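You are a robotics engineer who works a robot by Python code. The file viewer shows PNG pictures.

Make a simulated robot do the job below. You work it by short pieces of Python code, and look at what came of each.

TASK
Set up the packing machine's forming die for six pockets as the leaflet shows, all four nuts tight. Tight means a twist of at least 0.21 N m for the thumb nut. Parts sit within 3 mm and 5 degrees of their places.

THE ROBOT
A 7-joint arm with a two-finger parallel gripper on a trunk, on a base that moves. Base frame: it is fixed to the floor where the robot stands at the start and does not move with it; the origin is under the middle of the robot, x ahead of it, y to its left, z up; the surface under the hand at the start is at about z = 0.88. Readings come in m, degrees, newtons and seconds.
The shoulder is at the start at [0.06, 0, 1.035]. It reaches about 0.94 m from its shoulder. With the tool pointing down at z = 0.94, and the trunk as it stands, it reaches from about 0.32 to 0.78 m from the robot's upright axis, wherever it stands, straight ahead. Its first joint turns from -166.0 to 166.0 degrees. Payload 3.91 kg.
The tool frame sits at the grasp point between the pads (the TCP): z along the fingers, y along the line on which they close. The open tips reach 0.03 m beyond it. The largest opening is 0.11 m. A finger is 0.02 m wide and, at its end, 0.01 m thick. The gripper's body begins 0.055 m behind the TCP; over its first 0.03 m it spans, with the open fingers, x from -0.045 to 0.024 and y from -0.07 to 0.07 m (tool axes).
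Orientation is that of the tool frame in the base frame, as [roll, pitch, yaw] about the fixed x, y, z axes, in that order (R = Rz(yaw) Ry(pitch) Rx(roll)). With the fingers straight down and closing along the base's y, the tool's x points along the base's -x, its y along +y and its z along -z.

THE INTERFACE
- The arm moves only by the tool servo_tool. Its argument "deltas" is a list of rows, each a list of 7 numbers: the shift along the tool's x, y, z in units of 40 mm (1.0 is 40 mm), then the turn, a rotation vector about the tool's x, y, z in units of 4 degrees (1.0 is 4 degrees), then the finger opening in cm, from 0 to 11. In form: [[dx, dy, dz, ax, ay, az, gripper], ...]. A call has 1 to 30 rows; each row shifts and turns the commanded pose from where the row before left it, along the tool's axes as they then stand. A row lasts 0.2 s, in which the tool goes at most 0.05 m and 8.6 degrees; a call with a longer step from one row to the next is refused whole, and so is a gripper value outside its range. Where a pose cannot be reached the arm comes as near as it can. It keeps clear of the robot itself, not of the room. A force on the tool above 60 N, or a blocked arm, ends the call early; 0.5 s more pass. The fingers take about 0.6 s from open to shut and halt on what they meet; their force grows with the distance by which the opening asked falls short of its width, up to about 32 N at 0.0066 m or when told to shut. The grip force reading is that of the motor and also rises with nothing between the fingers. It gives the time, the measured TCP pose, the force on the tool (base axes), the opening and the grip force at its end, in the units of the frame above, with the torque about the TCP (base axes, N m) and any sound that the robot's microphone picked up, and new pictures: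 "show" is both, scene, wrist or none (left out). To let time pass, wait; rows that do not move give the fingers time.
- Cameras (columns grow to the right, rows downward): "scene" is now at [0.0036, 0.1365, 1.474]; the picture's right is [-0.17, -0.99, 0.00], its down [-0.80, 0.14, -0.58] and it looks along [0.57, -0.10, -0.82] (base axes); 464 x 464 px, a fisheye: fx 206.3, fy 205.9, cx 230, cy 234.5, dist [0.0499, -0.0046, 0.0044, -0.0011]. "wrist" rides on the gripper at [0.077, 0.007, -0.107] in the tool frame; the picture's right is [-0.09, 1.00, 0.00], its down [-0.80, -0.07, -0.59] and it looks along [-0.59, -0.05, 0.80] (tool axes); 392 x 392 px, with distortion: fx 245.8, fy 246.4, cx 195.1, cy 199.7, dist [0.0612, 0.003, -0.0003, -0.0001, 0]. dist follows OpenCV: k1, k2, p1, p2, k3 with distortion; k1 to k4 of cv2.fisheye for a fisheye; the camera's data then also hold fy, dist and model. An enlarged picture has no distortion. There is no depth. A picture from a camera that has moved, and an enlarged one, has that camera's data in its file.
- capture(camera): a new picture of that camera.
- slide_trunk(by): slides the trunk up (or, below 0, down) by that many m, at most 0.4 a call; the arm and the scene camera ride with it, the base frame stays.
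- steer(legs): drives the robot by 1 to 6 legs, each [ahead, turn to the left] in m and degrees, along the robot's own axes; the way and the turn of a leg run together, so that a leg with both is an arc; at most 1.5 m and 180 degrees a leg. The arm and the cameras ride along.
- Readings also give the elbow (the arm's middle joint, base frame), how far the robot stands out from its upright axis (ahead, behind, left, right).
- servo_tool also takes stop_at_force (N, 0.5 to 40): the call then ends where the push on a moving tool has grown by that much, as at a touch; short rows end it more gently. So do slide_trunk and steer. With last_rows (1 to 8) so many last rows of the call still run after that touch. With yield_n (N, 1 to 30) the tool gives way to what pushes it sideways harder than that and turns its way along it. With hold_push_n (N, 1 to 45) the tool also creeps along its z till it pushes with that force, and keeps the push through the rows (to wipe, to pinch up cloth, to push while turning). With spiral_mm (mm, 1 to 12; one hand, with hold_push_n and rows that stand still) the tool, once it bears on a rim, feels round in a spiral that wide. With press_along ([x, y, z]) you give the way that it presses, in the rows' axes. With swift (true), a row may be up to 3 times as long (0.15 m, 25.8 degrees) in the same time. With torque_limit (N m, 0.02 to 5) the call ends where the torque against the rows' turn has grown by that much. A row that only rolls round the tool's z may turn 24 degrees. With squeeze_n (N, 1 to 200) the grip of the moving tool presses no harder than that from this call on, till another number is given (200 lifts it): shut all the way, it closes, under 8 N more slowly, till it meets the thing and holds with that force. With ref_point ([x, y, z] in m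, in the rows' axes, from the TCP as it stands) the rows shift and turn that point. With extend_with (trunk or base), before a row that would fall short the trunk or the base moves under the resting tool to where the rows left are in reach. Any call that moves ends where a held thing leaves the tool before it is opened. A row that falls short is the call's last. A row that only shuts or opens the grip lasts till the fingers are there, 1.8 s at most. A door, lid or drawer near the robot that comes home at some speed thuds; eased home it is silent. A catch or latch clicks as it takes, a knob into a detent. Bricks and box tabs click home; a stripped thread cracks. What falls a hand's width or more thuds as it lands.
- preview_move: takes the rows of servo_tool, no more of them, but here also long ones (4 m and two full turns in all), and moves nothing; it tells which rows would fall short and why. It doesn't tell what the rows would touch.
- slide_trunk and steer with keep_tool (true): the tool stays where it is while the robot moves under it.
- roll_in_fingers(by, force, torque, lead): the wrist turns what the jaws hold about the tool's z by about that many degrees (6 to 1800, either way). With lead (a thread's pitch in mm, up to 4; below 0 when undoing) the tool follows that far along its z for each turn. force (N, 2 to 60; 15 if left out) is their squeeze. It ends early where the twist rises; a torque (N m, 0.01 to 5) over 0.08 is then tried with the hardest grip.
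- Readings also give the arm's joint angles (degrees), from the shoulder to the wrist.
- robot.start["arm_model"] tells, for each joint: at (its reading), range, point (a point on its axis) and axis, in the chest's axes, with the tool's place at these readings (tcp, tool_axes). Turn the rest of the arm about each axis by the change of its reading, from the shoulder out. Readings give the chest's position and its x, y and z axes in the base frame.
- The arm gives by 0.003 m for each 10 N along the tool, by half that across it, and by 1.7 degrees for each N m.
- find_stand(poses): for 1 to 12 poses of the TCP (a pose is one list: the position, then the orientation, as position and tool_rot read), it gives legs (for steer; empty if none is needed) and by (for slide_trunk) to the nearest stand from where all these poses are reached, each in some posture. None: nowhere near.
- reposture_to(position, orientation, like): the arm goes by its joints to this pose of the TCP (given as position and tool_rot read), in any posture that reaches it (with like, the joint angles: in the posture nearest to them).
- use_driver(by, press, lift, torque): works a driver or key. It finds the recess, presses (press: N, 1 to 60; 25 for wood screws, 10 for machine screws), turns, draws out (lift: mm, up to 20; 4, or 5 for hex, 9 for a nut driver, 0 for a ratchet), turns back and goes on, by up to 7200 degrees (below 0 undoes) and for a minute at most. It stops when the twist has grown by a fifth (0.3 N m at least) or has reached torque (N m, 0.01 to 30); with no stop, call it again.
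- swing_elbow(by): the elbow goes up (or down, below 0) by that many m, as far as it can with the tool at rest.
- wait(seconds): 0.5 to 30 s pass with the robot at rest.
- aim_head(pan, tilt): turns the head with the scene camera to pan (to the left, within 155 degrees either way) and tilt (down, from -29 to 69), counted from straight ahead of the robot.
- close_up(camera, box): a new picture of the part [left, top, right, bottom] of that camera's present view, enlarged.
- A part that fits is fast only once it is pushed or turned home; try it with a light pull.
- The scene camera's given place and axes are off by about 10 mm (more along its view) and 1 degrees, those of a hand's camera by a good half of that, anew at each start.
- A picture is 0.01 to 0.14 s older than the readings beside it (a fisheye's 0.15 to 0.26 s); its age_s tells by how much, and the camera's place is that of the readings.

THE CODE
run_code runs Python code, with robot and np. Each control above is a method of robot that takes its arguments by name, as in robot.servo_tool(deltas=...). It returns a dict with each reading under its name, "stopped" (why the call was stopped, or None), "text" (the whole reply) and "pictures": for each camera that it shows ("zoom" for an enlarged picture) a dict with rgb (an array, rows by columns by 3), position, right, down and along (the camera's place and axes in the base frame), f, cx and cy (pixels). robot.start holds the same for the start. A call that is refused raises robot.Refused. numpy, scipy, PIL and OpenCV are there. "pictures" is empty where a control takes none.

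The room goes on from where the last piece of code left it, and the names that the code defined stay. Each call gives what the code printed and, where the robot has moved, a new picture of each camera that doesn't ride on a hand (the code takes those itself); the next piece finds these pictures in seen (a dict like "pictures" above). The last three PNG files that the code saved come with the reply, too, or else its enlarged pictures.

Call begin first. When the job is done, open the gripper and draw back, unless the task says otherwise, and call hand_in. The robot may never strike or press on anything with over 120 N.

Request:
begin()

```text
The code runs in /workdir/runs/start0.
t: 0.0
position: [0.3249, -0.1599, 1.2328]
tool_rot: [180.0, 0.0, -180.0]
contact_force: [-0.6, 0.4, -0.7]
torque: [-0.02, -0.01, 0.0]
opening: 0.11
finger_force: 0.1
joint angles: [-11.6, -15.2, -32.8, 104.5, -8.2, 88.4, -20.1]
elbow: [-0.0044, -0.0356, 1.4125]
trunk travel left (down, up): [-0.48, 0.13]
robot x, y, heading: [-0.0, -0.0009, 0.0]
stands out: [0.374, 0.25, 0.258, 0.258]
chest position: [-0.0, 0.0006, 1.036]
chest axes: [[1.0, 0.0, 0.0], [0.0, 1.0, 0.0], [0.0, 0.0, 1.0]]
head pan, tilt: [-9.6, 54.7]
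at 0 s; pictures: scene
```

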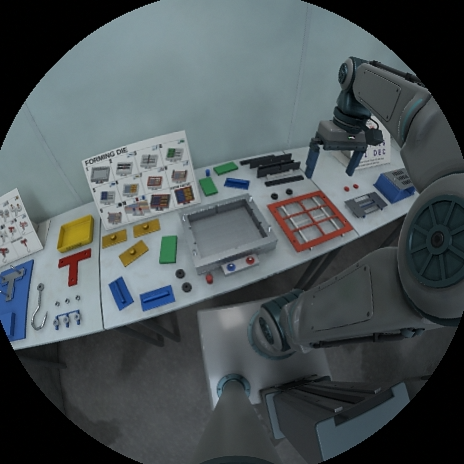

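```python
from PIL import Image
import cv2, time
print(robot.start.keys())
print(robot.start['arm_model'])
def save(p,name,scale=1):
    im=Image.fromarray(p['rgb'])
    if scale!=1: im=im.resize((int(im.width*scale),int(im.height*scale)),Image.LANCZOS)
    im.save(name)
r=robot.close_up(camera='scene',box=[75,120,215,240])
print(r['text']); 
z=r['pictures']['zoom']; print({k:v for k,v in z.items() if k!='rgb'}, z['rgb'].shape)
save(z,'a.png',2)
r=robot.close_up(camera='scene',box=[90,170,290,330]); save(r['pictures']['zoom'],'b.png',2)
r=robot.close_up(camera='scene',box=[185,120,385,290]); save(r['pictures']['zoom'],'c.png',2)
```

```text
dict_keys(['stopped', 'text', 't', 'position', 'tool_rot', 'contact_force', 'torque', 'opening', 'finger_force', 'joint angles', 'elbow', 'trunk travel left (down, up)', 'robot x, y, heading', 'stands out', 'chest position', 'chest axes', 'head pan, tilt', 'pictures', 'arm_model'])
{'at': [-11.64, -15.17, -32.84, 104.46, -8.16, 88.39, -20.06], 'range': [[-164.0, 164.0], [-84.0, 118.0], [-147.0, 147.0], [2.0, 147.0], [-164.0, 164.0], [-115.0, 115.0], [-172.0, 172.0]], 'point': [[0.06, 0.0, -0.1599], [0.06, 0.0, 0.0001], [0.0308, -0.0061, 0.1101], [-0.0033, -0.034, 0.3751], [0.101, -0.0778, 0.4094], [0.3245, -0.1594, 0.4027], [0.3245, -0.1594, 0.3327]], 'axis': [[0.0, 0.0, -1.0], [-0.2017, 0.9794, 0.0], [-0.2564, -0.0528, 0.9651], [0.3432, 0.9285, 0.142], [0.939, -0.3428, -0.0281], [0.3429, 0.9394, 0.0001], [0.0001, 0.0001, -1.0]], 'slides': [False, False, False, False, False, False, False], 'tcp': [0.3245, -0.1594, 0.1977], 'tool_axes': [[-1.0, -0.0001, -0.0001], [-0.0001, 1.0, 0.0001], [0.0001, 0.0001, -1.0]]}
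2.39 times; it has an f, cx and cy of its own
{'position': array([0.0036, 0.1365, 1.474 ]), 'right': array([-0.1667, -0.986 ,  0.    ]), 'down': array([-0.8045,  0.136 , -0.5782]), 'along': array([ 0.5701, -0.0964, -0.8159]), 'f': 493.9, 'cx': 499.7, 'cy': 408.8, 'age_s': 0.235} (464, 464, 3)
at 0 s; pictures: a.png, b.png, c.png
```

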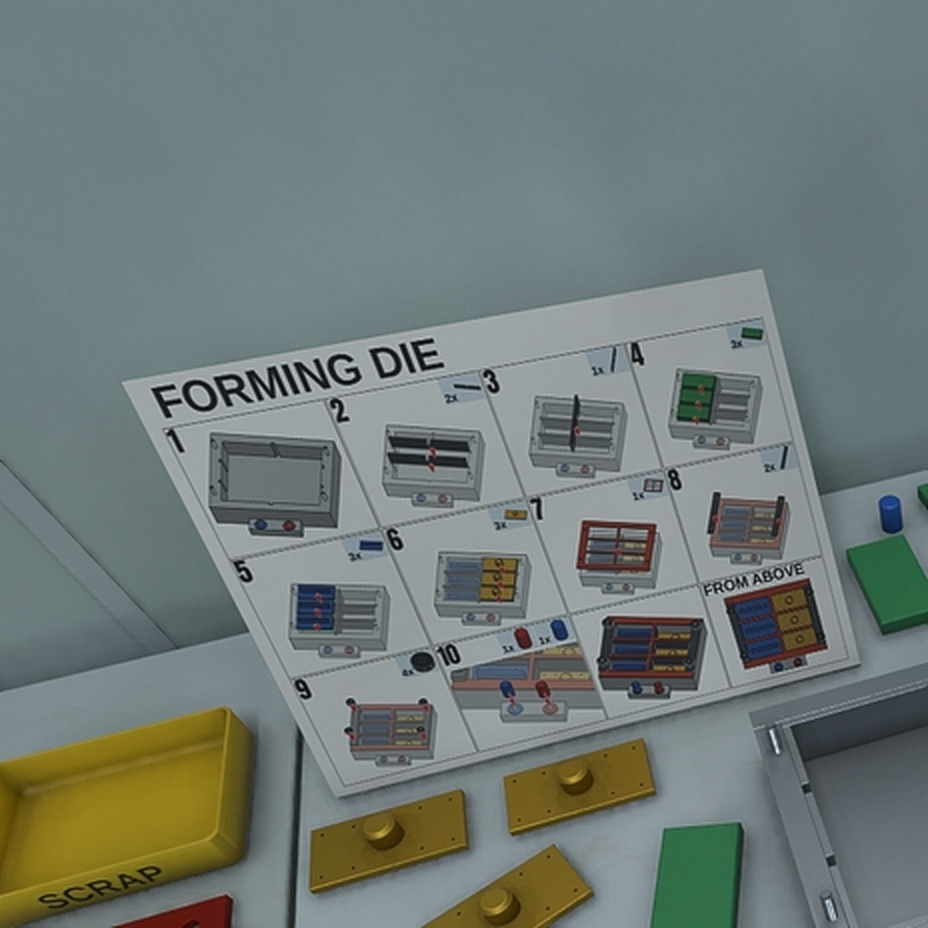

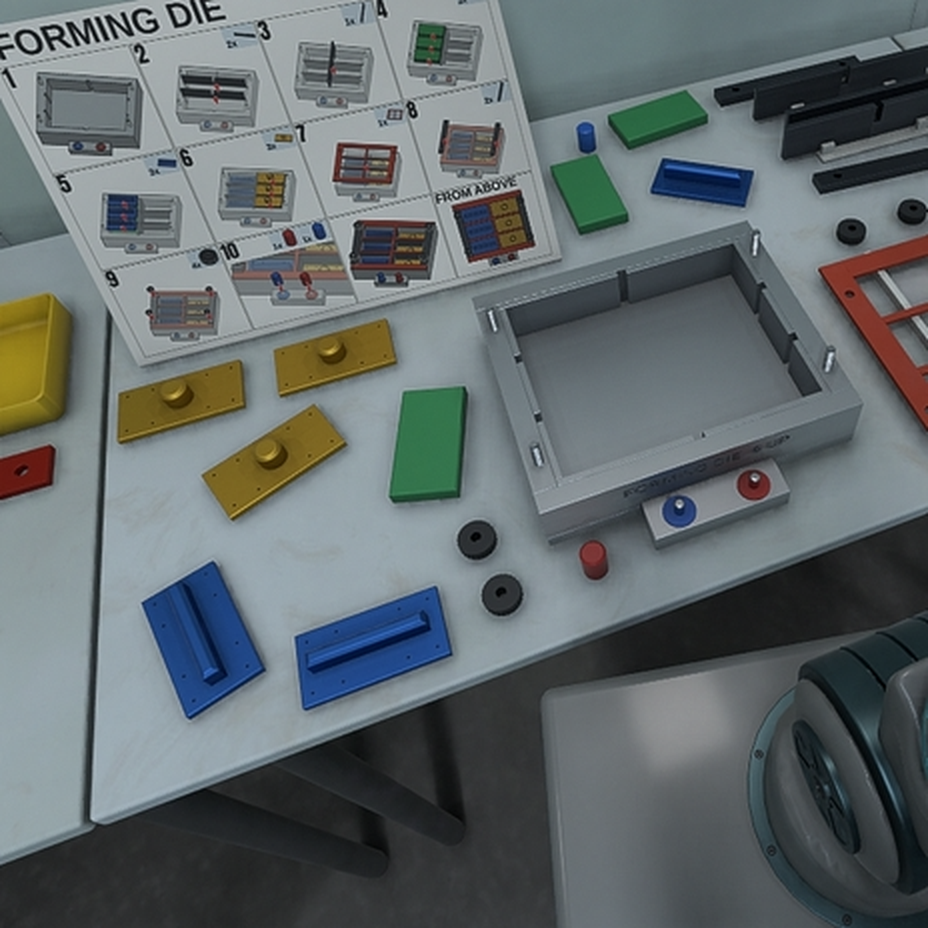

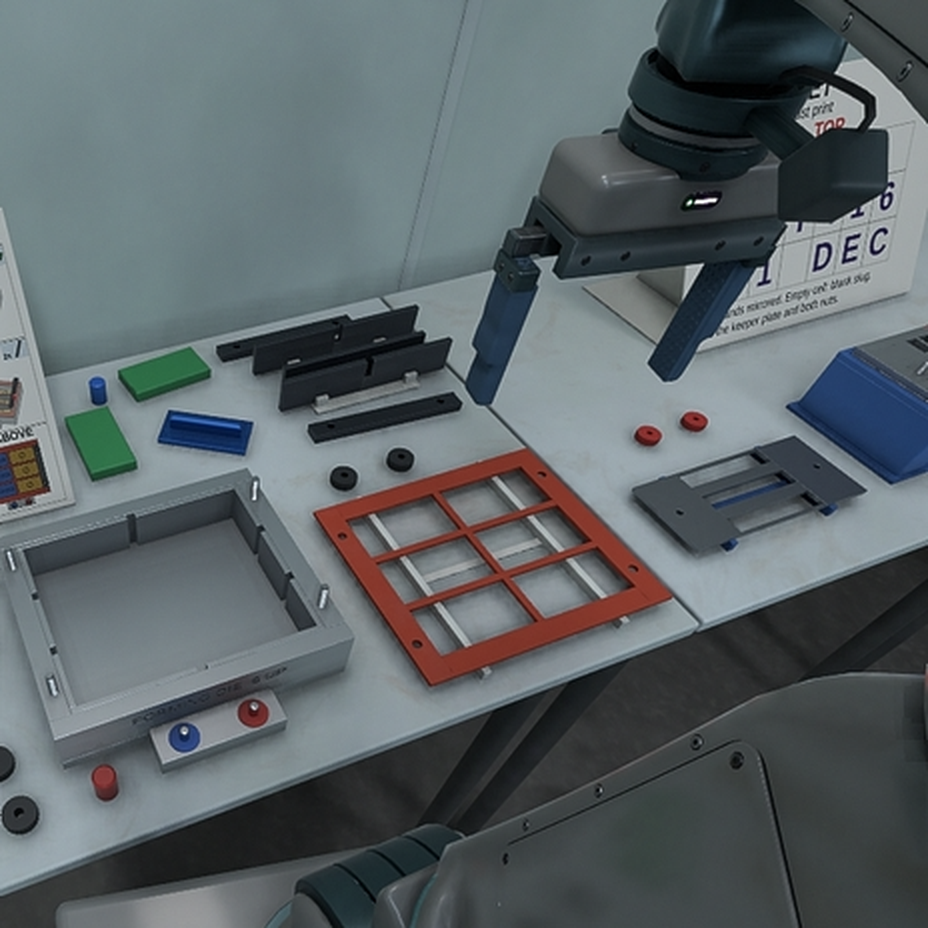

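```python
r=robot.close_up(camera='scene',box=[85,140,150,200]); save(r['pictures']['zoom'],'a.png',2); print(r['text'])
r=robot.close_up(camera='scene',box=[135,135,200,195]); save(r['pictures']['zoom'],'b.png',2)
r=robot.close_up(camera='scene',box=[135,170,205,225]); save(r['pictures']['zoom'],'c.png',2)
```

```text
4.71 times; it has an f, cx and cy of its own
at 0 s; pictures: a.png, b.png, c.png
```

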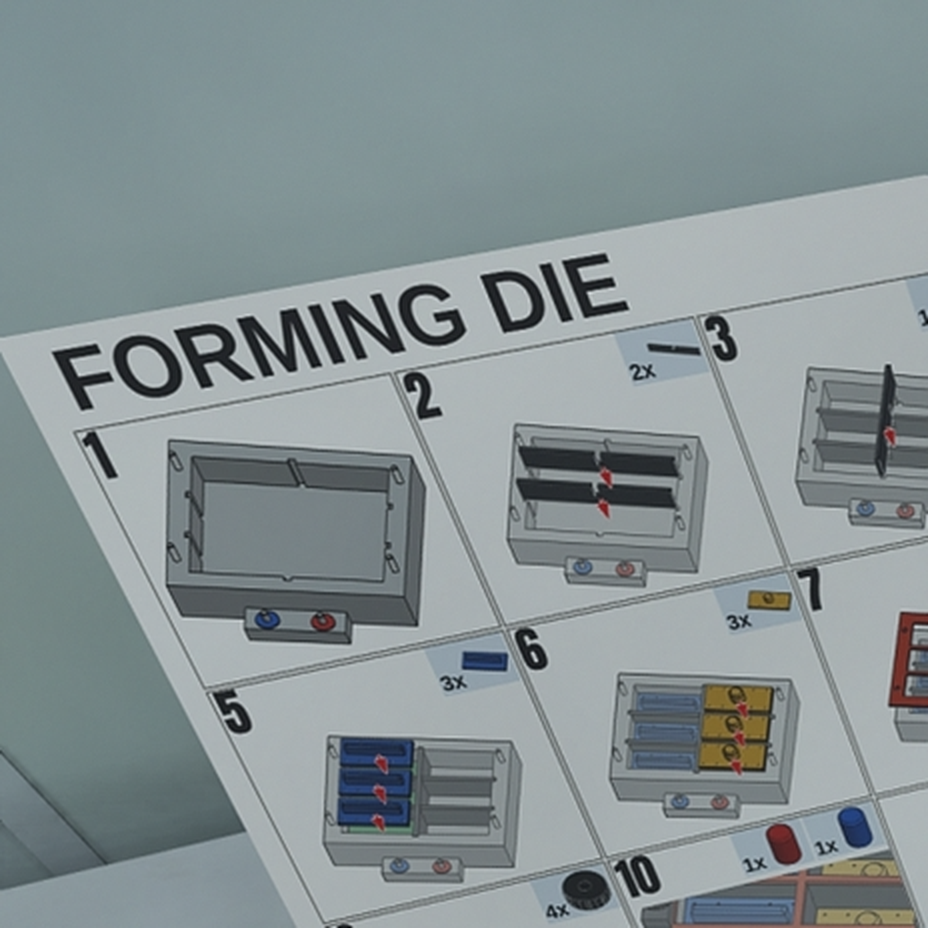

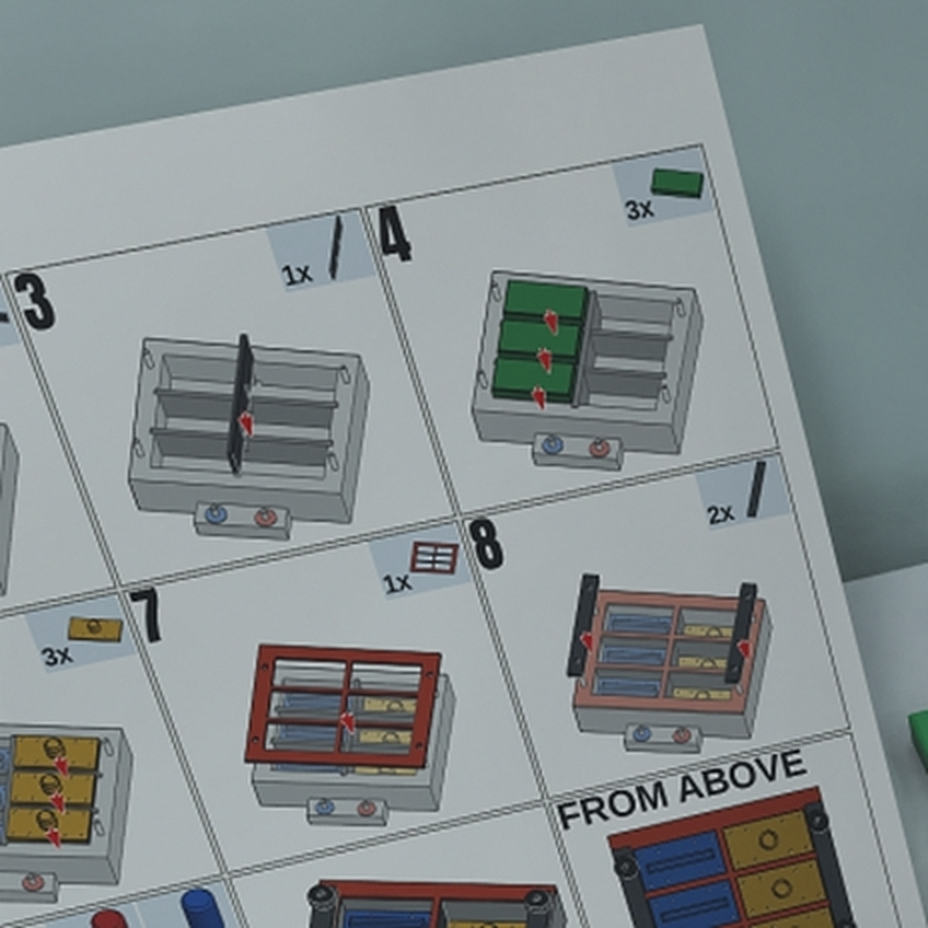

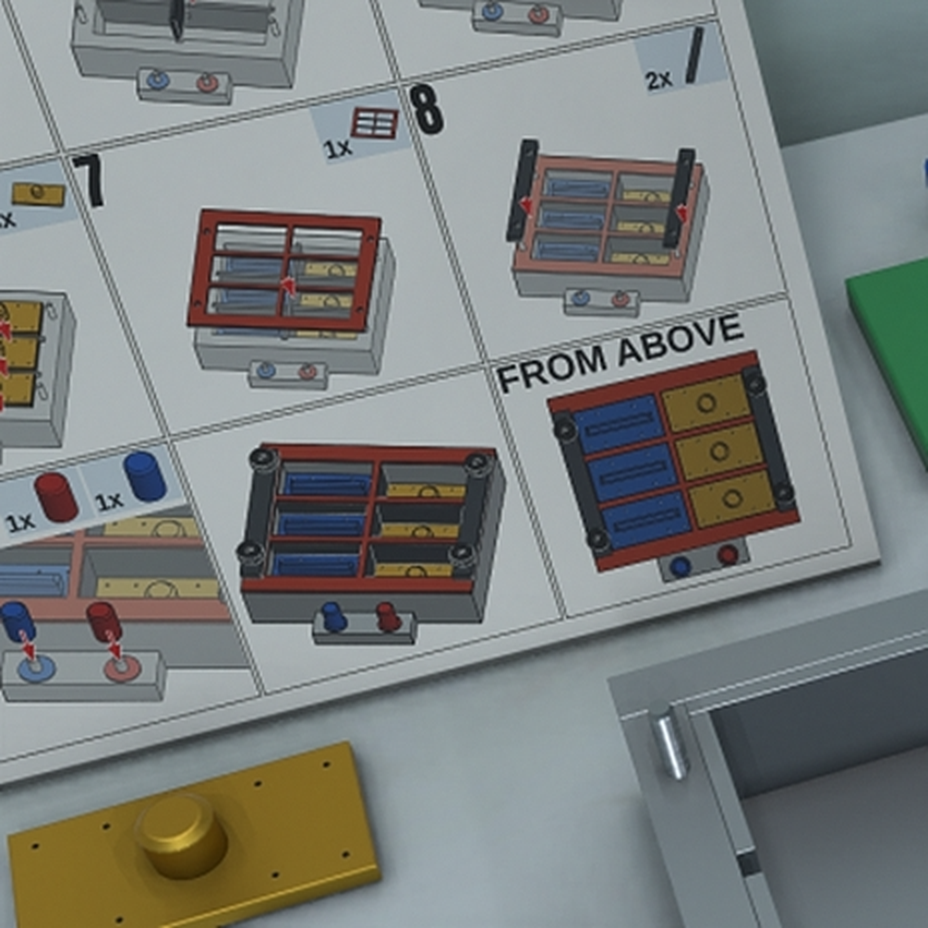

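```python
from scipy.spatial.transform import Rotation as Rot
np.set_printoptions(precision=4,suppress=True,linewidth=160)
print({k:(v if k!='rgb' else v.shape) for k,v in robot.start['pictures']['scene'].items()})
def ray(p,u,v):
    if 'dist' in p and p['dist'] is not None:
        K=np.array([[p['f'],0,p['cx']],[0,p.get('fy',p['f']),p['cy']],[0,0,1.]])
        pt=np.array([[[u,v]]],float)
        if 'fish' in str(p.get('model','')): xy=cv2.fisheye.undistortPoints(pt,K,np.array(p['dist'],float))[0,0]
        else: xy=cv2.undistortPoints(pt,K,np.array(p['dist'],float))[0,0]
    else: xy=np.array([(u-p['cx'])/p['f'],(v-p['cy'])/p['f']])
    d=xy[0]*np.array(p['right'])+xy[1]*np.array(p['down'])+np.array(p['along'])
    return np.array(p['position']),d/np.linalg.norm(d)
def onz(p,u,v,z):
    o,d=ray(p,u,v); return o+d*(z-o[2])/d[2]
s=robot.start['pictures']['scene']
for n,(u,v,z) in dict(boxFL=(196,276,.88),boxFR=(277,247,.88),boxBL=(181,215,.93),boxBR=(249,194,.93),red1=(267,206,.89),red2=(320,192,.89),red3=(352,229,.89),red4=(298,252,.89),div=(278,170,.9),g1=(168,250,.89),g2=(208,186,.89),g3=(225,168,.89),b1=(121,293,.885),b2=(157,298,.885),b3=(237,184,.885),y1=(114,238,.885),y2=(146,229,.885),y3=(133,253,.885),leafBL=(103,229,.88),leafBR=(202,203,.88),edge=(103,331,.88),edge2=(360,237,.88)).items():
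    print(n,onz(s,u,v,z))
r=robot.capture(camera='wrist'); w=r['pictures']['wrist']; print({k:(v if k!='rgb' else v.shape) for k,v in w.items()}); print(r.keys()); save(w,'a.png',2)
```

```text
{'position': array([0.0036, 0.1365, 1.474 ]), 'right': array([-0.1667, -0.986 ,  0.    ]), 'down': array([-0.8045,  0.136 , -0.5782]), 'along': array([ 0.5701, -0.0964, -0.8159]), 'f': 206.3, 'cx': 230.0, 'cy': 234.5, 'fy': 205.9, 'dist': array([ 0.0499, -0.0046,  0.0044, -0.0011]), 'model': 'fisheye', 'age_s': 0.235, 'rgb': (464, 464, 3)}
boxFL [0.2786 0.1983 0.88  ]
boxFR [ 0.3397 -0.0841  0.88  ]
boxBL [0.4961 0.2289 0.93  ]
boxBR [ 0.5587 -0.0309  0.93  ]
red1 [ 0.5225 -0.098   0.89  ]
red2 [ 0.5724 -0.3621  0.89  ]
red3 [ 0.3577 -0.4112  0.89  ]
red4 [ 0.3018 -0.1469  0.89  ]
div [ 0.7301 -0.2124  0.9   ]
g1 [0.3831 0.285  0.89  ]
g2 [0.6776 0.1176 0.89  ]
g3 [0.7925 0.0269 0.89  ]
b1 [0.2472 0.4478 0.885 ]
b2 [0.2191 0.3243 0.885 ]
b3 [ 0.6747 -0.0077  0.885 ]
y1 [0.4725 0.5042 0.885 ]
y2 [0.4926 0.3732 0.885 ]
y3 [0.3933 0.4155 0.885 ]
leafBL [0.5314 0.5689 0.88  ]
leafBR [0.5904 0.1512 0.88  ]
edge [0.127  0.5083 0.88  ]
edge2 [ 0.3211 -0.4377  0.88  ]
{'position': array([ 0.2481, -0.1539,  1.3405]), 'right': array([ 0.0878,  0.9961, -0.    ]), 'down': array([ 0.8017, -0.0706,  0.5935]), 'along': array([ 0.5912, -0.0521, -0.8049]), 'f': 245.8, 'cx': 195.1, 'cy': 199.7, 'fy': 246.4, 'dist': array([ 0.0612,  0.003 , -0.0003, -0.0001,  0.    ]), 'model': 'radial', 'age_s': 0.112, 'rgb': (392, 392, 3)}
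dict_keys(['stopped', 'text', 'taken', 'pictures'])
at 0 s; pictures: a.png
```

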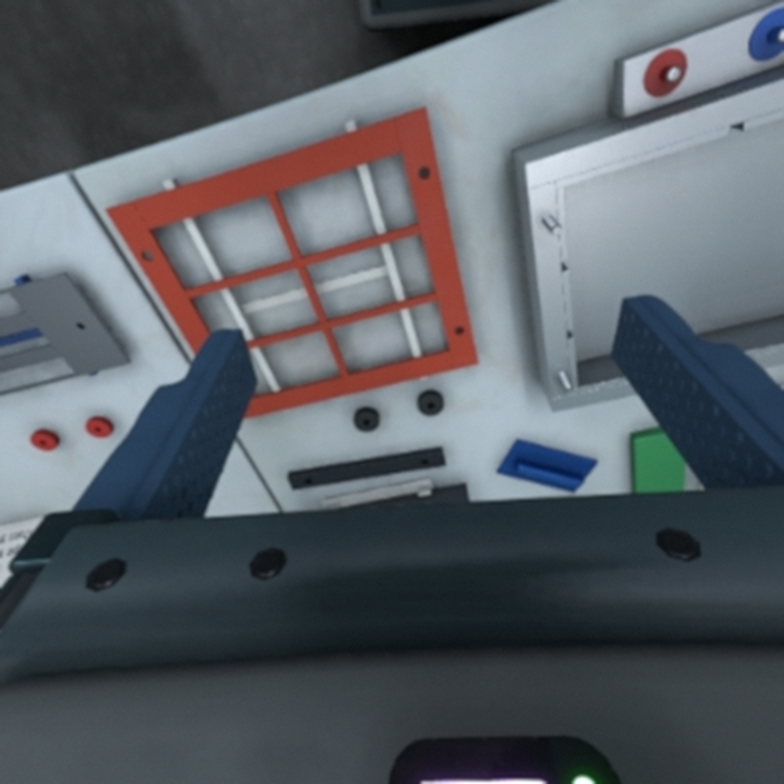

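```python
import math, pickle
S={}
def upd(r):
    if 'position' in r:
        S['p']=np.array(r['position'],float); S['R']=Rot.from_euler('xyz',r['tool_rot'],degrees=True).as_matrix()
        S['r']=r
    return r
upd(robot.start); S['g']=11.0
def Rdown(yaw=0,pitch=0,roll=0):
    # yaw: heading (deg) of the tool's -x ; pitch about tool y, roll about tool x
    R0=np.diag([-1.,1,-1])
    return Rot.from_euler('z',yaw,degrees=True).as_matrix()@R0@Rot.from_euler('y',pitch,degrees=True).as_matrix()@Rot.from_euler('x',roll,degrees=True).as_matrix()
def yaw_of(R): return math.degrees(math.atan2(-R[1,0],-R[0,0]))
def rows_to(p0,R0,p1,R1,g,step=0.04,astep=7.,n=None):
    rv=Rot.from_matrix(R0.T@R1).as_rotvec(); ang=np.degrees(np.linalg.norm(rv)); d=np.array(p1)-p0
    if n is None: n=max(1,int(math.ceil(max(np.linalg.norm(d)/step,ang/astep))))
    rows=[];R=R0.copy(); dR=Rot.from_rotvec(rv/n).as_matrix()
    for i in range(n):
        rows.append(list(R.T@d/n/0.04)+list(np.degrees(rv/n)/4)+[g]); R=R@dR
    return [[float(x) for x in r] for r in rows]
def brief(r):
    e=Rot.from_matrix(Rdown(yaw_of(S['R'])).T@S['R']).as_rotvec(degrees=True)
    print('t',r.get('t'),'p',np.array(r['position']),'yaw %.1f'%yaw_of(S['R']),'tilt',e[:2].round(1),'F',r['contact_force'],'T',r['torque'],'open',r['opening'],'ff',r['finger_force'],'STOP:' if r['stopped'] else '',r['stopped'] or '')
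    for l in r['text'].split('\n'):
        if any(k in l.lower() for k in ['sound','short','click','thud','heard']): print('   >>',l)
def servo(rows,quiet=False,**kw):
    for i in range(0,len(rows),30):
        r=upd(robot.servo_tool(deltas=rows[i:i+30],**kw))
        if r['stopped']: break
    if not quiet: brief(r)
    return r
def goto(p,R=None,g=None,step=0.04,astep=7.,quiet=False,hold=0,**kw):
    if R is None: R=S['R']
    if g is not None: S['g']=g
    rows=rows_to(S['p'],S['R'],np.array(p,float),R,S['g'],step,astep)+[[0,0,0,0,0,0,S['g']]]*hold
    return servo(rows,quiet,**kw)
r=goto([0.42,0.0,1.13],Rdown(12))
print(r['text'])
w=robot.capture(camera='wrist')['pictures']['wrist']; save(w,'a.png',2)
```

```text
t 1.8 p [0.4169 0.0015 1.1318] yaw 12.1 tilt [0.3 0.1] F [0.4, -0.8, 0.4] T [0.01, 0.01, -0.02] open 0.11 ff 0.1  
t: 1.8
position: [0.4169, 0.0015, 1.1318]
tool_rot: [-179.7, -0.1, -167.9]
contact_force: [0.4, -0.8, 0.4]
torque: [0.01, 0.01, -0.02]
opening: 0.11
finger_force: 0.1
joint angles: [-20.6, -3.5, -19.5, 112.9, -1.6, 70.5, -10.4]
elbow: [0.0762, -0.0062, 1.4163]
joints allow a turn about the tool's z of: [180.0, -160.0]
trunk travel left (down, up): [-0.48, 0.13]
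robot x, y, heading: [-0.0, -0.0009, 0.0]
stands out: [0.465, 0.25, 0.258, 0.258]
chest position: [-0.0004, 0.0003, 1.036]
chest axes: [[1.0, 0.0, 0.0004], [0.0, 1.0, 0.0002], [-0.0004, -0.0002, 1.0]]
head pan, tilt: [-9.6, 54.7]
at 2 s; pictures: scene, a.png
```

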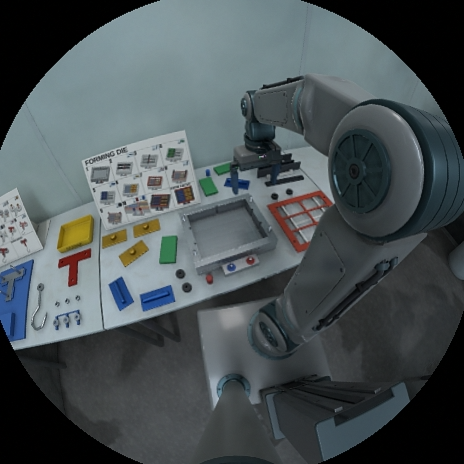

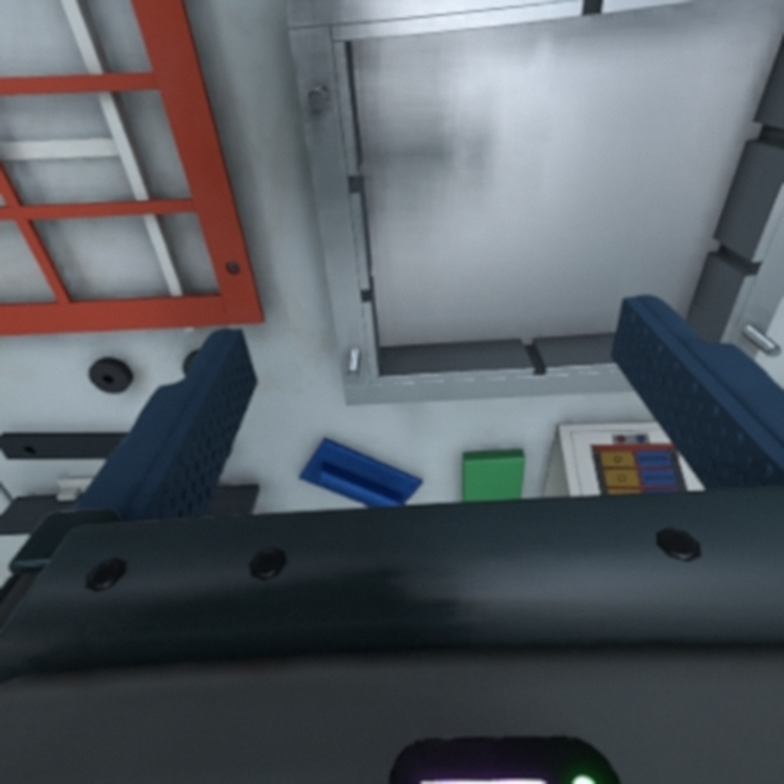

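```python
r=upd(robot.wait(seconds=0.5)); brief(r)
r=servo([[0,0,0,0,0,0,11]]*2)
r=goto([0.42,0.0,1.13],Rdown(12),hold=1)
r=goto([0.42,0.0,1.13],Rdown(12),hold=1)
r=goto([0.40,0.08,1.16],Rdown(12),hold=2)
r=servo([[0,0,0,0,0,0,11]]*2)
t0=time.time()
r=robot.close_up(camera='wrist',box=[0,0,196,196]); z=r['pictures']['zoom']; print(r['text'],time.time()-t0); print({k:(v if k!='rgb' else v.shape) for k,v in z.items()}); save(z,'a.png',2)
```

```text
t 2.3 p [0.4172 0.0014 1.1318] yaw 12.0 tilt [ 0.2 -0. ] F [-0.4, 0.2, -0.3] T [-0.01, 0.0, 0.0] open 0.11 ff 0.0  
t 2.7 p [0.4172 0.0013 1.1319] yaw 12.0 tilt [ 0.2 -0. ] F [0.5, -0.3, 0.5] T [0.0, 0.03, 0.01] open 0.11 ff 0.1  
t 3.3 p [ 0.4216 -0.0007  1.1276] yaw 12.2 tilt [-0.3 -0.1] F [-0.2, -0.1, 0.2] T [-0.02, 0.02, 0.01] open 0.11 ff 0.1  
t 3.8 p [0.4202 0.0006 1.1325] yaw 12.0 tilt [ 0.4 -0. ] F [-0.1, 0.8, -0.3] T [0.01, 0.01, -0.01] open 0.11 ff 0.1  
t 5.0 p [0.4004 0.078  1.1607] yaw 11.6 tilt [-0.3  0.3] F [0.1, -0.6, 0.7] T [0.02, 0.01, 0.01] open 0.11 ff 0.1  
t 5.5 p [0.4005 0.078  1.1608] yaw 11.6 tilt [-0.3  0.3] F [0.8, 0.8, 0.6] T [-0.01, 0.0, 0.0] open 0.11 ff 0.0  
2.07 times; it has an f, cx and cy of its own 0.5923924446105957
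{'position': array([0.3242, 0.0688, 1.2681]), 'right': array([-0.1133,  0.9935,  0.0051]), 'down': array([0.8017, 0.0884, 0.5912]), 'along': array([ 0.5869,  0.0711, -0.8066]), 'f': 509.8, 'cx': 390.1, 'cy': 398.3, 'age_s': 0.104, 'rgb': (392, 392, 3)}
at 6 s; pictures: scene, a.png
```

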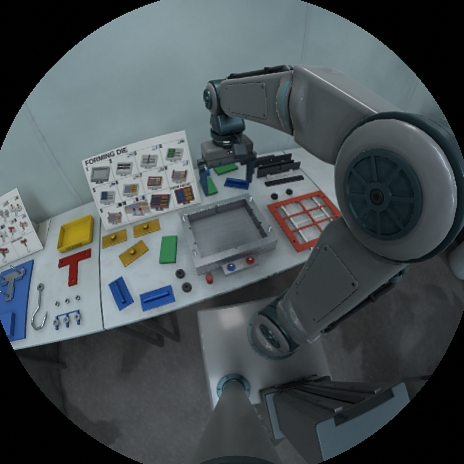

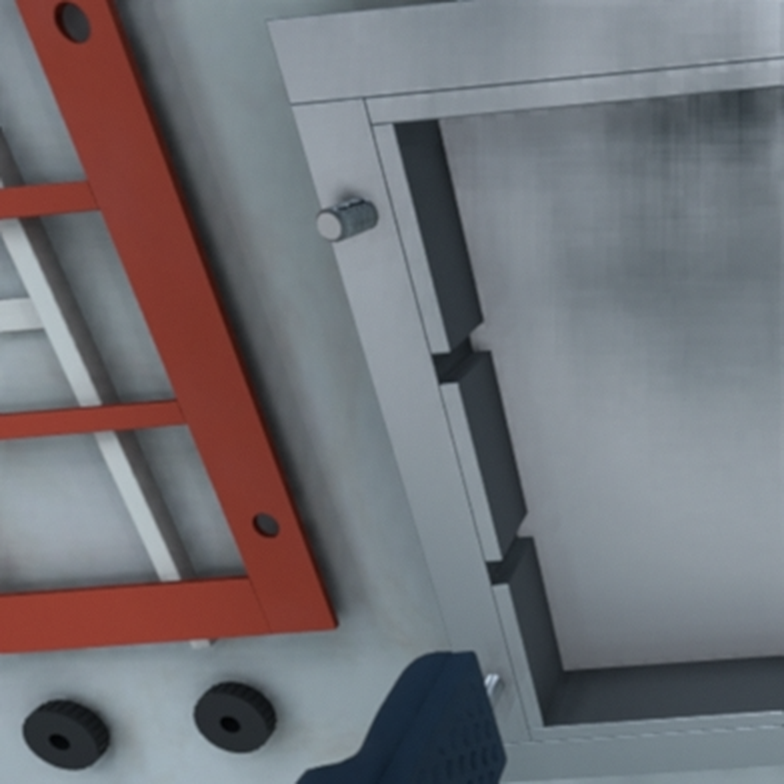

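```python
def stepw(d,hold=1,quiet=True,**kw):
    dl=S['R'].T@np.array(d)/0.04
    return servo([[*map(float,dl),0,0,0,S['g']]]+[[0,0,0,0,0,0,S['g']]]*hold,quiet=quiet,**kw)
p0=S['p'].copy(); c=np.zeros(3)
def ori(): return Rot.from_matrix(S['R']@Rdown(12).T).as_rotvec(degrees=True).round(2)
for d in [[0,0,-1]]*4+[[0,0,1]]*4+[[1,0,0]]*3+[[-1,0,0]]*3+[[0,1,0]]*3+[[0,-1,0]]*3:
    c+=d; stepw(np.array(d)*1e-3); print(c,((S['p']-p0)*1e3).round(1),ori(),S['r']['joint angles'],S['r']['t'])
```

```text
[ 0.  0. -1.] [-0.1 -0.8  0.1] [ 0.23  0.36 -0.4 ] [-25.6, -5.6, -11.9, 110.2, -0.9, 75.5, 2.4] 6.0
[ 0.  0. -2.] [-0.3  0.6 -3.2] [ 0.23  0.36 -0.4 ] [-25.6, -5.5, -11.8, 110.4, -0.9, 75.2, 2.6] 6.7
[ 0.  0. -3.] [-0.9  0.3 -4. ] [ 0.23  0.36 -0.4 ] [-25.6, -5.5, -11.8, 110.6, -0.9, 75.0, 2.5] 7.1
[ 0.  0. -4.] [-0.2  0.5 -5.1] [ 0.23  0.36 -0.4 ] [-25.6, -5.5, -11.8, 110.8, -0.8, 74.8, 2.5] 7.6
[ 0.  0. -3.] [ 0.9  0.  -3.6] [ 0.23  0.36 -0.4 ] [-25.6, -5.3, -11.8, 110.5, -0.8, 74.9, 2.5] 8.2
[ 0.  0. -2.] [-0.5  0.8 -3. ] [ 0.23  0.36 -0.4 ] [-25.6, -5.5, -11.7, 110.5, -0.9, 75.1, 2.6] 8.7
[ 0.  0. -1.] [ 1.8  1.2 -1. ] [ 0.23  0.36 -0.4 ] [-25.6, -5.4, -11.8, 110.2, -0.8, 75.3, 2.5] 9.1
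[0. 0. 0.] [ 1.1  0.9 -1.8] [ 0.23  0.36 -0.4 ] [-25.6, -5.4, -11.8, 110.0, -0.8, 75.4, 2.5] 9.6
[1. 0. 0.] [ 2.3  0.6 -1. ] [ 0.23  0.36 -0.4 ] [-25.5, -5.2, -11.8, 109.9, -0.8, 75.4, 2.4] 10.2
[2. 0. 0.] [ 2.5  0.9 -1.8] [ 0.23  0.36 -0.4 ] [-25.5, -5.1, -11.8, 109.7, -0.8, 75.4, 2.3] 10.7
[3. 0. 0.] [ 3.1  1.1 -2.2] [ 0.23  0.36 -0.4 ] [-25.5, -4.9, -11.9, 109.6, -0.7, 75.4, 2.3] 11.2
[2. 0. 0.] [ 2.3  1.1 -0.5] [ 0.23  0.36 -0.4 ] [-25.5, -5.1, -11.8, 109.8, -0.8, 75.4, 2.4] 11.7
[1. 0. 0.] [ 1.7  1.5 -1.6] [ 0.23  0.36 -0.4 ] [-25.5, -5.2, -11.7, 109.9, -0.8, 75.4, 2.5] 12.1
[0. 0. 0.] [ 0.9  1.5 -0.7] [ 0.23  0.36 -0.4 ] [-25.6, -5.3, -11.7, 110.0, -0.8, 75.4, 2.6] 12.6
[0. 1. 0.] [-0.3  3.1 -2.3] [ 0.23  0.36 -0.4 ] [-25.6, -5.5, -11.6, 110.2, -0.8, 75.3, 2.7] 13.2
[0. 2. 0.] [-0.5  3.4 -1.4] [ 0.23  0.36 -0.4 ] [-25.7, -5.4, -11.5, 110.1, -0.8, 75.3, 2.8] 13.6
[0. 3. 0.] [-0.1  3.9 -1.3] [ 0.23  0.36 -0.4 ] [-25.7, -5.3, -11.4, 110.1, -0.8, 75.3, 3.0] 14.2
[0. 2. 0.] [-0.2  3.3 -3.8] [ 0.23  0.36 -0.4 ] [-25.7, -5.4, -11.5, 110.1, -0.8, 75.3, 2.9] 14.6
[0. 1. 0.] [ 1.6  3.3 -1.2] [ 0.23  0.36 -0.4 ] [-25.6, -5.3, -11.6, 110.1, -0.8, 75.3, 2.7] 15.3
[0. 0. 0.] [ 0.5  1.4 -1.3] [ 0.23  0.36 -0.4 ] [-25.5, -5.4, -11.7, 110.0, -0.8, 75.5, 2.5] 15.8
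at 16 s; pictures: scene
```

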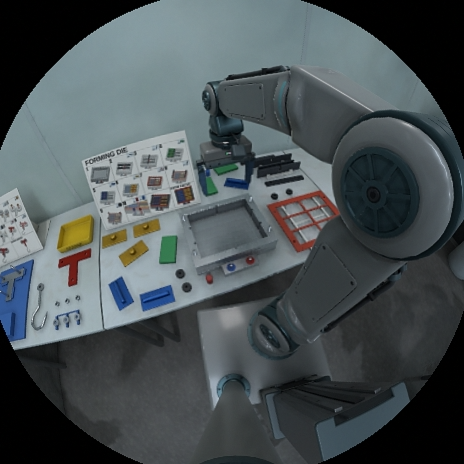

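```python
def skew(v): return np.array([[0,-v[2],v[1]],[v[2],0,-v[0]],[-v[1],v[0],0]])
E=dict(p=p0+np.array([0.3,0.9,-1.1])*1e-3,R=S['R'].copy(),P=np.diag([0.3e-3**2]*3+[np.radians(0.3)**2]*3),lastrot=list(S['r']['tool_rot']),lastpos=list(S['r']['position']))
LOG=[]
def ekf_pred(rows):
    for r in rows:
        d=E['R']@np.array(r[:3])*0.04
        E['p']=E['p']+d; E['R']=E['R']@Rot.from_rotvec(np.array(r[3:6])*4,degrees=True).as_matrix()
        F=np.eye(6); F[:3,3:]=-skew(d)
        n=np.linalg.norm(d); a=np.linalg.norm(r[3:6])*4
        E['P']=F@E['P']@F.T+np.diag([(0.3e-3)**2*n/0.3]*3+[np.radians(0.03)**2*(n/0.3+a/45)]*3)
def ekf_meas(r,sp=1.0e-3,sa=0.3):
    F=np.array(r['contact_force']); 
    pm=np.array(r['position']); Rm=Rot.from_euler('xyz',r['tool_rot'],degrees=True).as_matrix()
    y=np.r_[pm-E['p'],Rot.from_matrix(Rm@E['R'].T).as_rotvec()]
    newp=np.abs(pm-np.array(E['lastpos'])).max()>0.00025
    newr=np.abs((np.array(r['tool_rot'])-np.array(E['lastrot'])+180)%360-180).max()>0.11
    E['lastpos']=list(pm); E['lastrot']=list(r['tool_rot'])
    if np.linalg.norm(F)>4: newp=newr=False
    Rn=np.diag([sp**2 if newp else 1.]*3+[np.radians(sa)**2 if newr else 1.]*3)
    E['res']=np.r_[y[:3]*1e3,np.degrees(y[3:])]
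    LOG.append((E['p'].copy(),E['R'].copy(),r['position'],r['tool_rot'],r['joint angles'],r['contact_force'],r['chest position'],newp,newr))
    K=E['P']@np.linalg.inv(E['P']+Rn); x=K@y
    E['p']=E['p']+x[:3]; E['R']=Rot.from_rotvec(x[3:]).as_matrix()@E['R']; E['P']=(np.eye(6)-K)@E['P']
def rebase(r,rot=True):
    E['p']=np.array(r['position'],float); P=E['P'].copy(); P[:3,:]=0;P[:,:3]=0; P[:3,:3]=np.eye(3)*1.0e-3**2
    if rot:
        E['R']=Rot.from_euler('xyz',r['tool_rot'],degrees=True).as_matrix(); P[3:,3:]=np.eye(3)*np.radians(0.3)**2
    E['P']=P; E['lastpos']=list(r['position']); E['lastrot']=list(r['tool_rot']); E['res']=np.zeros(6)
def brief(r):
    e=Rot.from_matrix(Rdown(yaw_of(E['R'])).T@E['R']).as_rotvec(degrees=True)
    print('t',r.get('t'),'E',E['p'],'yaw %.1f'%yaw_of(E['R']),'tilt',e[:2].round(1),'res',E['res'].round(1),'F',r['contact_force'],'T',r['torque'],'open',r['opening'],'ff',r['finger_force'],'STOP:' if r['stopped'] else '',r['stopped'] or '')
    known=('t:','position','tool_rot','contact_force','torque:','opening','finger_force','joint angles','elbow','joints allow','trunk travel','robot x','stands out','chest ','head pan')
    for l in r['text'].split('\n'):
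        if not l.startswith(known) and l.strip() and l.strip()!=str(r['stopped']): print('   >>',l)
def servo(rows,quiet=False,**kw):
    for i in range(0,len(rows),30):
        rr=rows[i:i+30]
        r=upd(robot.servo_tool(deltas=rr,**kw))
        if r['stopped'] or 'hold_push_n' in kw or 'yield_n' in kw:
            ekf_pred(rr); rebase(r,rot=any(np.abs(x[3:6]).max()>0.05 for x in np.array(rr)) or 'yield_n' in kw)
            if r['stopped']: break
        else:
            ekf_pred(rr); 
            if np.linalg.norm(np.array(r['position'])-E['p'])>0.008 and np.linalg.norm(r['contact_force'])<4: print('!! far off, rebase',np.array(r['position'])-E['p']); rebase(r)
            else: ekf_meas(r)
    if not quiet or r['stopped']: brief(r)
    return r
def goto(p,R=None,g=None,step=0.04,astep=7.,quiet=False,hold=0,**kw):
    if R is None: R=E['R']
    if g is not None: S['g']=g
    rows=rows_to(E['p'],E['R'],np.array(p,float),R,S['g'],step,astep)+[[0,0,0,0,0,0,S['g']]]*hold
    return servo(rows,quiet,**kw)
def rel(d,**kw): return goto(E['p']+np.array(d),**kw)
# hi-res stitched picture of the wrist camera
def hires(cam='wrist',box=(0,0,392,262),nx=3,ny=2):
    tiles=[]
    for j in range(ny):
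        for i in range(nx):
            w=(box[2]-box[0])/nx; h=(box[3]-box[1])/ny
            tiles.append(robot.close_up(camera=cam,box=[box[0]+i*w,box[1]+j*h,box[0]+(i+1)*w,box[1]+(j+1)*h])['pictures']['zoom'])
    f=float(np.mean([t['f'] for t in tiles]))
    x0=min(-t['cx']/t['f'] for t in tiles); x1=max((t['rgb'].shape[1]-t['cx'])/t['f'] for t in tiles)
    y0=min(-t['cy']/t['f'] for t in tiles); y1=max((t['rgb'].shape[0]-t['cy'])/t['f'] for t in tiles)
    W=int((x1-x0)*f); H=int((y1-y0)*f); cx=-x0*f; cy=-y0*f
    acc=np.zeros((H,W,3),np.float32); ws=np.zeros((H,W),np.float32)
    for t in tiles:
        s=f/t['f']; M=np.array([[s,0,cx-s*t['cx']],[0,s,cy-s*t['cy']]])
        h,w=t['rgb'].shape[:2]
        wt=np.minimum.outer(np.minimum(np.arange(h)+1,h-np.arange(h)),np.minimum(np.arange(w)+1,w-np.arange(w))).astype(np.float32)
        a=cv2.warpAffine(t['rgb'].astype(np.float32),M,(W,H),flags=cv2.INTER_CUBIC,borderMode=cv2.BORDER_REPLICATE); b=cv2.warpAffine(wt,M,(W,H))
        acc+=a*b[...,None]; ws+=b
    rgb=np.clip(acc/np.maximum(ws,1e-6)[...,None],0,255).astype(np.uint8)
    t=tiles[0]
    return dict(rgb=rgb,f=f,cx=cx,cy=cy,position=t['position'],right=t['right'],down=t['down'],along=t['along'],tp=E['p'].copy(),tR=E['R'].copy(),rp=S['p'].copy(),rR=S['R'].copy(),q=S['r']['joint angles'],cam=cam)
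goto([0.37,0.07,1.13],Rdown(12),hold=1)
t0=time.time(); h=hires(); print(time.time()-t0,h['rgb'].shape,h['f']); save(h,'a.png')
V={'v0':h}
Rc=np.array([h['right'],h['down'],h['along']]).T
print(h['rR'].T@(h['position']-h['rp']),h['rR'].T@Rc)
```

```text
t 16.6 E [0.37   0.07   1.1297] yaw 12.2 tilt [-0.1 -0.2] res [-0.8  0.  -2.5  0.2 -0.3  0.4] F [0.1, -0.5, 0.4] T [0.03, -0.04, 0.03] open 0.11 ff 0.1  
3.217012405395508 (777, 1170, 3) 751.2833333333333
[ 0.076   0.0073 -0.1073] [[-0.0904 -0.8012 -0.5914]
 [ 0.9959 -0.0735 -0.0526]
 [-0.0014 -0.5938  0.8046]]
at 17 s; pictures: scene, a.png
```

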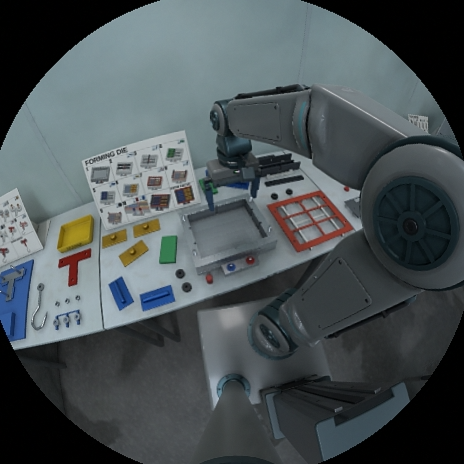

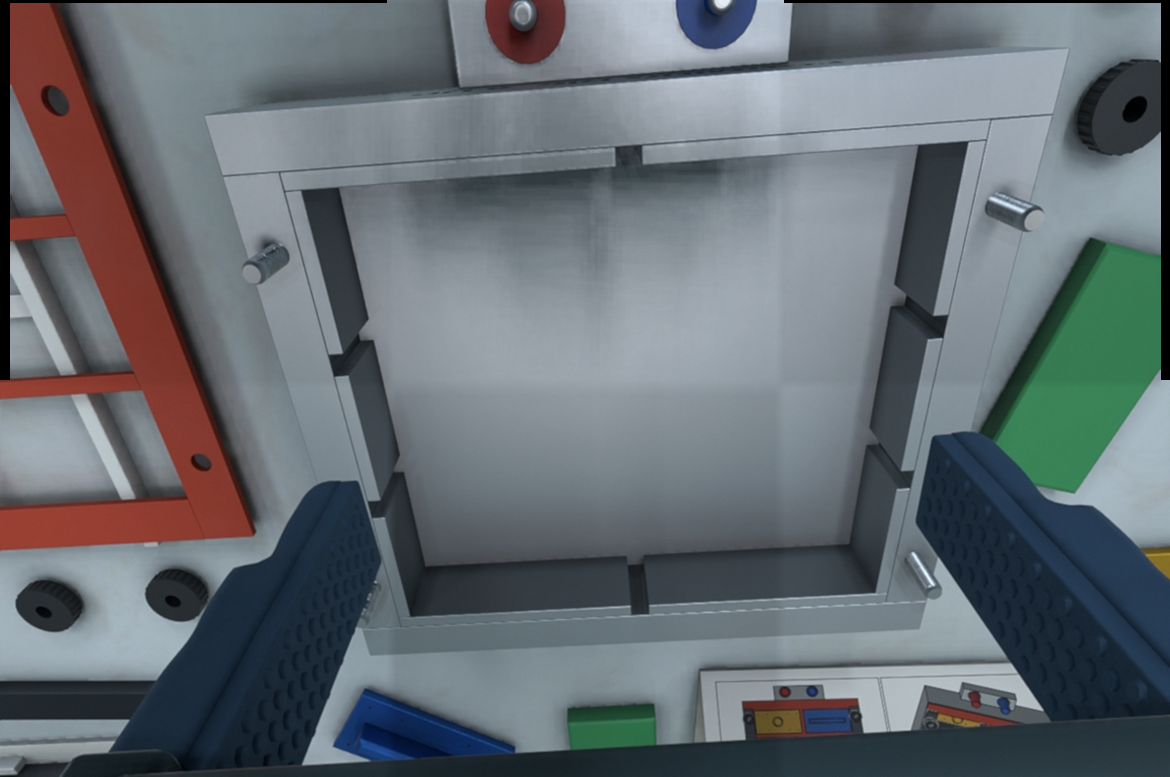

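```python
def dirv(yaw): return np.array([math.cos(math.radians(yaw)),math.sin(math.radians(yaw)),0])
BC=np.array([0.41,0.075,0.92])
for name,yaw,zz in [('v1',57,1.15),('v2',102,1.16),('v3',-33,1.15)]:
    p=BC-0.05*dirv(yaw); p[2]=zz
    goto(p,Rdown(yaw),hold=1); print(S['r']['joint angles'])
    V[name]=hires(); save(V[name],name+'.png')
```

```text
t 18.5 E [0.3829 0.0331 1.1498] yaw 57.0 tilt [-0.  -0.1] res [ 0.8  0.3 -1.2  0.2 -0.1  0. ] F [-0.5, 0.6, 0.6] T [-0.03, -0.04, -0.01] open 0.11 ff 0.0  
[-27.2, -9.6, -18.6, 115.4, -3.0, 73.6, -47.5]
t 20.2 E [0.4205 0.0262 1.1599] yaw 102.0 tilt [-0.1 -0. ] res [ 0.8  0.8 -0.9 -0.1  0.3  0.1] F [0.3, 0.6, -0.3] T [-0.08, -0.03, 0.02] open 0.11 ff 0.1  
[-28.9, -3.9, -23.3, 108.4, -1.6, 75.4, -96.0]
t 24.7 E [0.368  0.1022 1.1499] yaw -33.0 tilt [ 0.1 -0. ] res [-0.7 -0.5 -0.9 -0.4  0.1 -0. ] F [-0.1, -0.1, 0.1] T [0.0, -0.03, -0.02] open 0.11 ff 0.1  
[-28.0, -8.9, -8.3, 115.3, -1.5, 73.9, 53.2]
at 25 s; pictures: scene, v1.png, v2.png, v3.png
```

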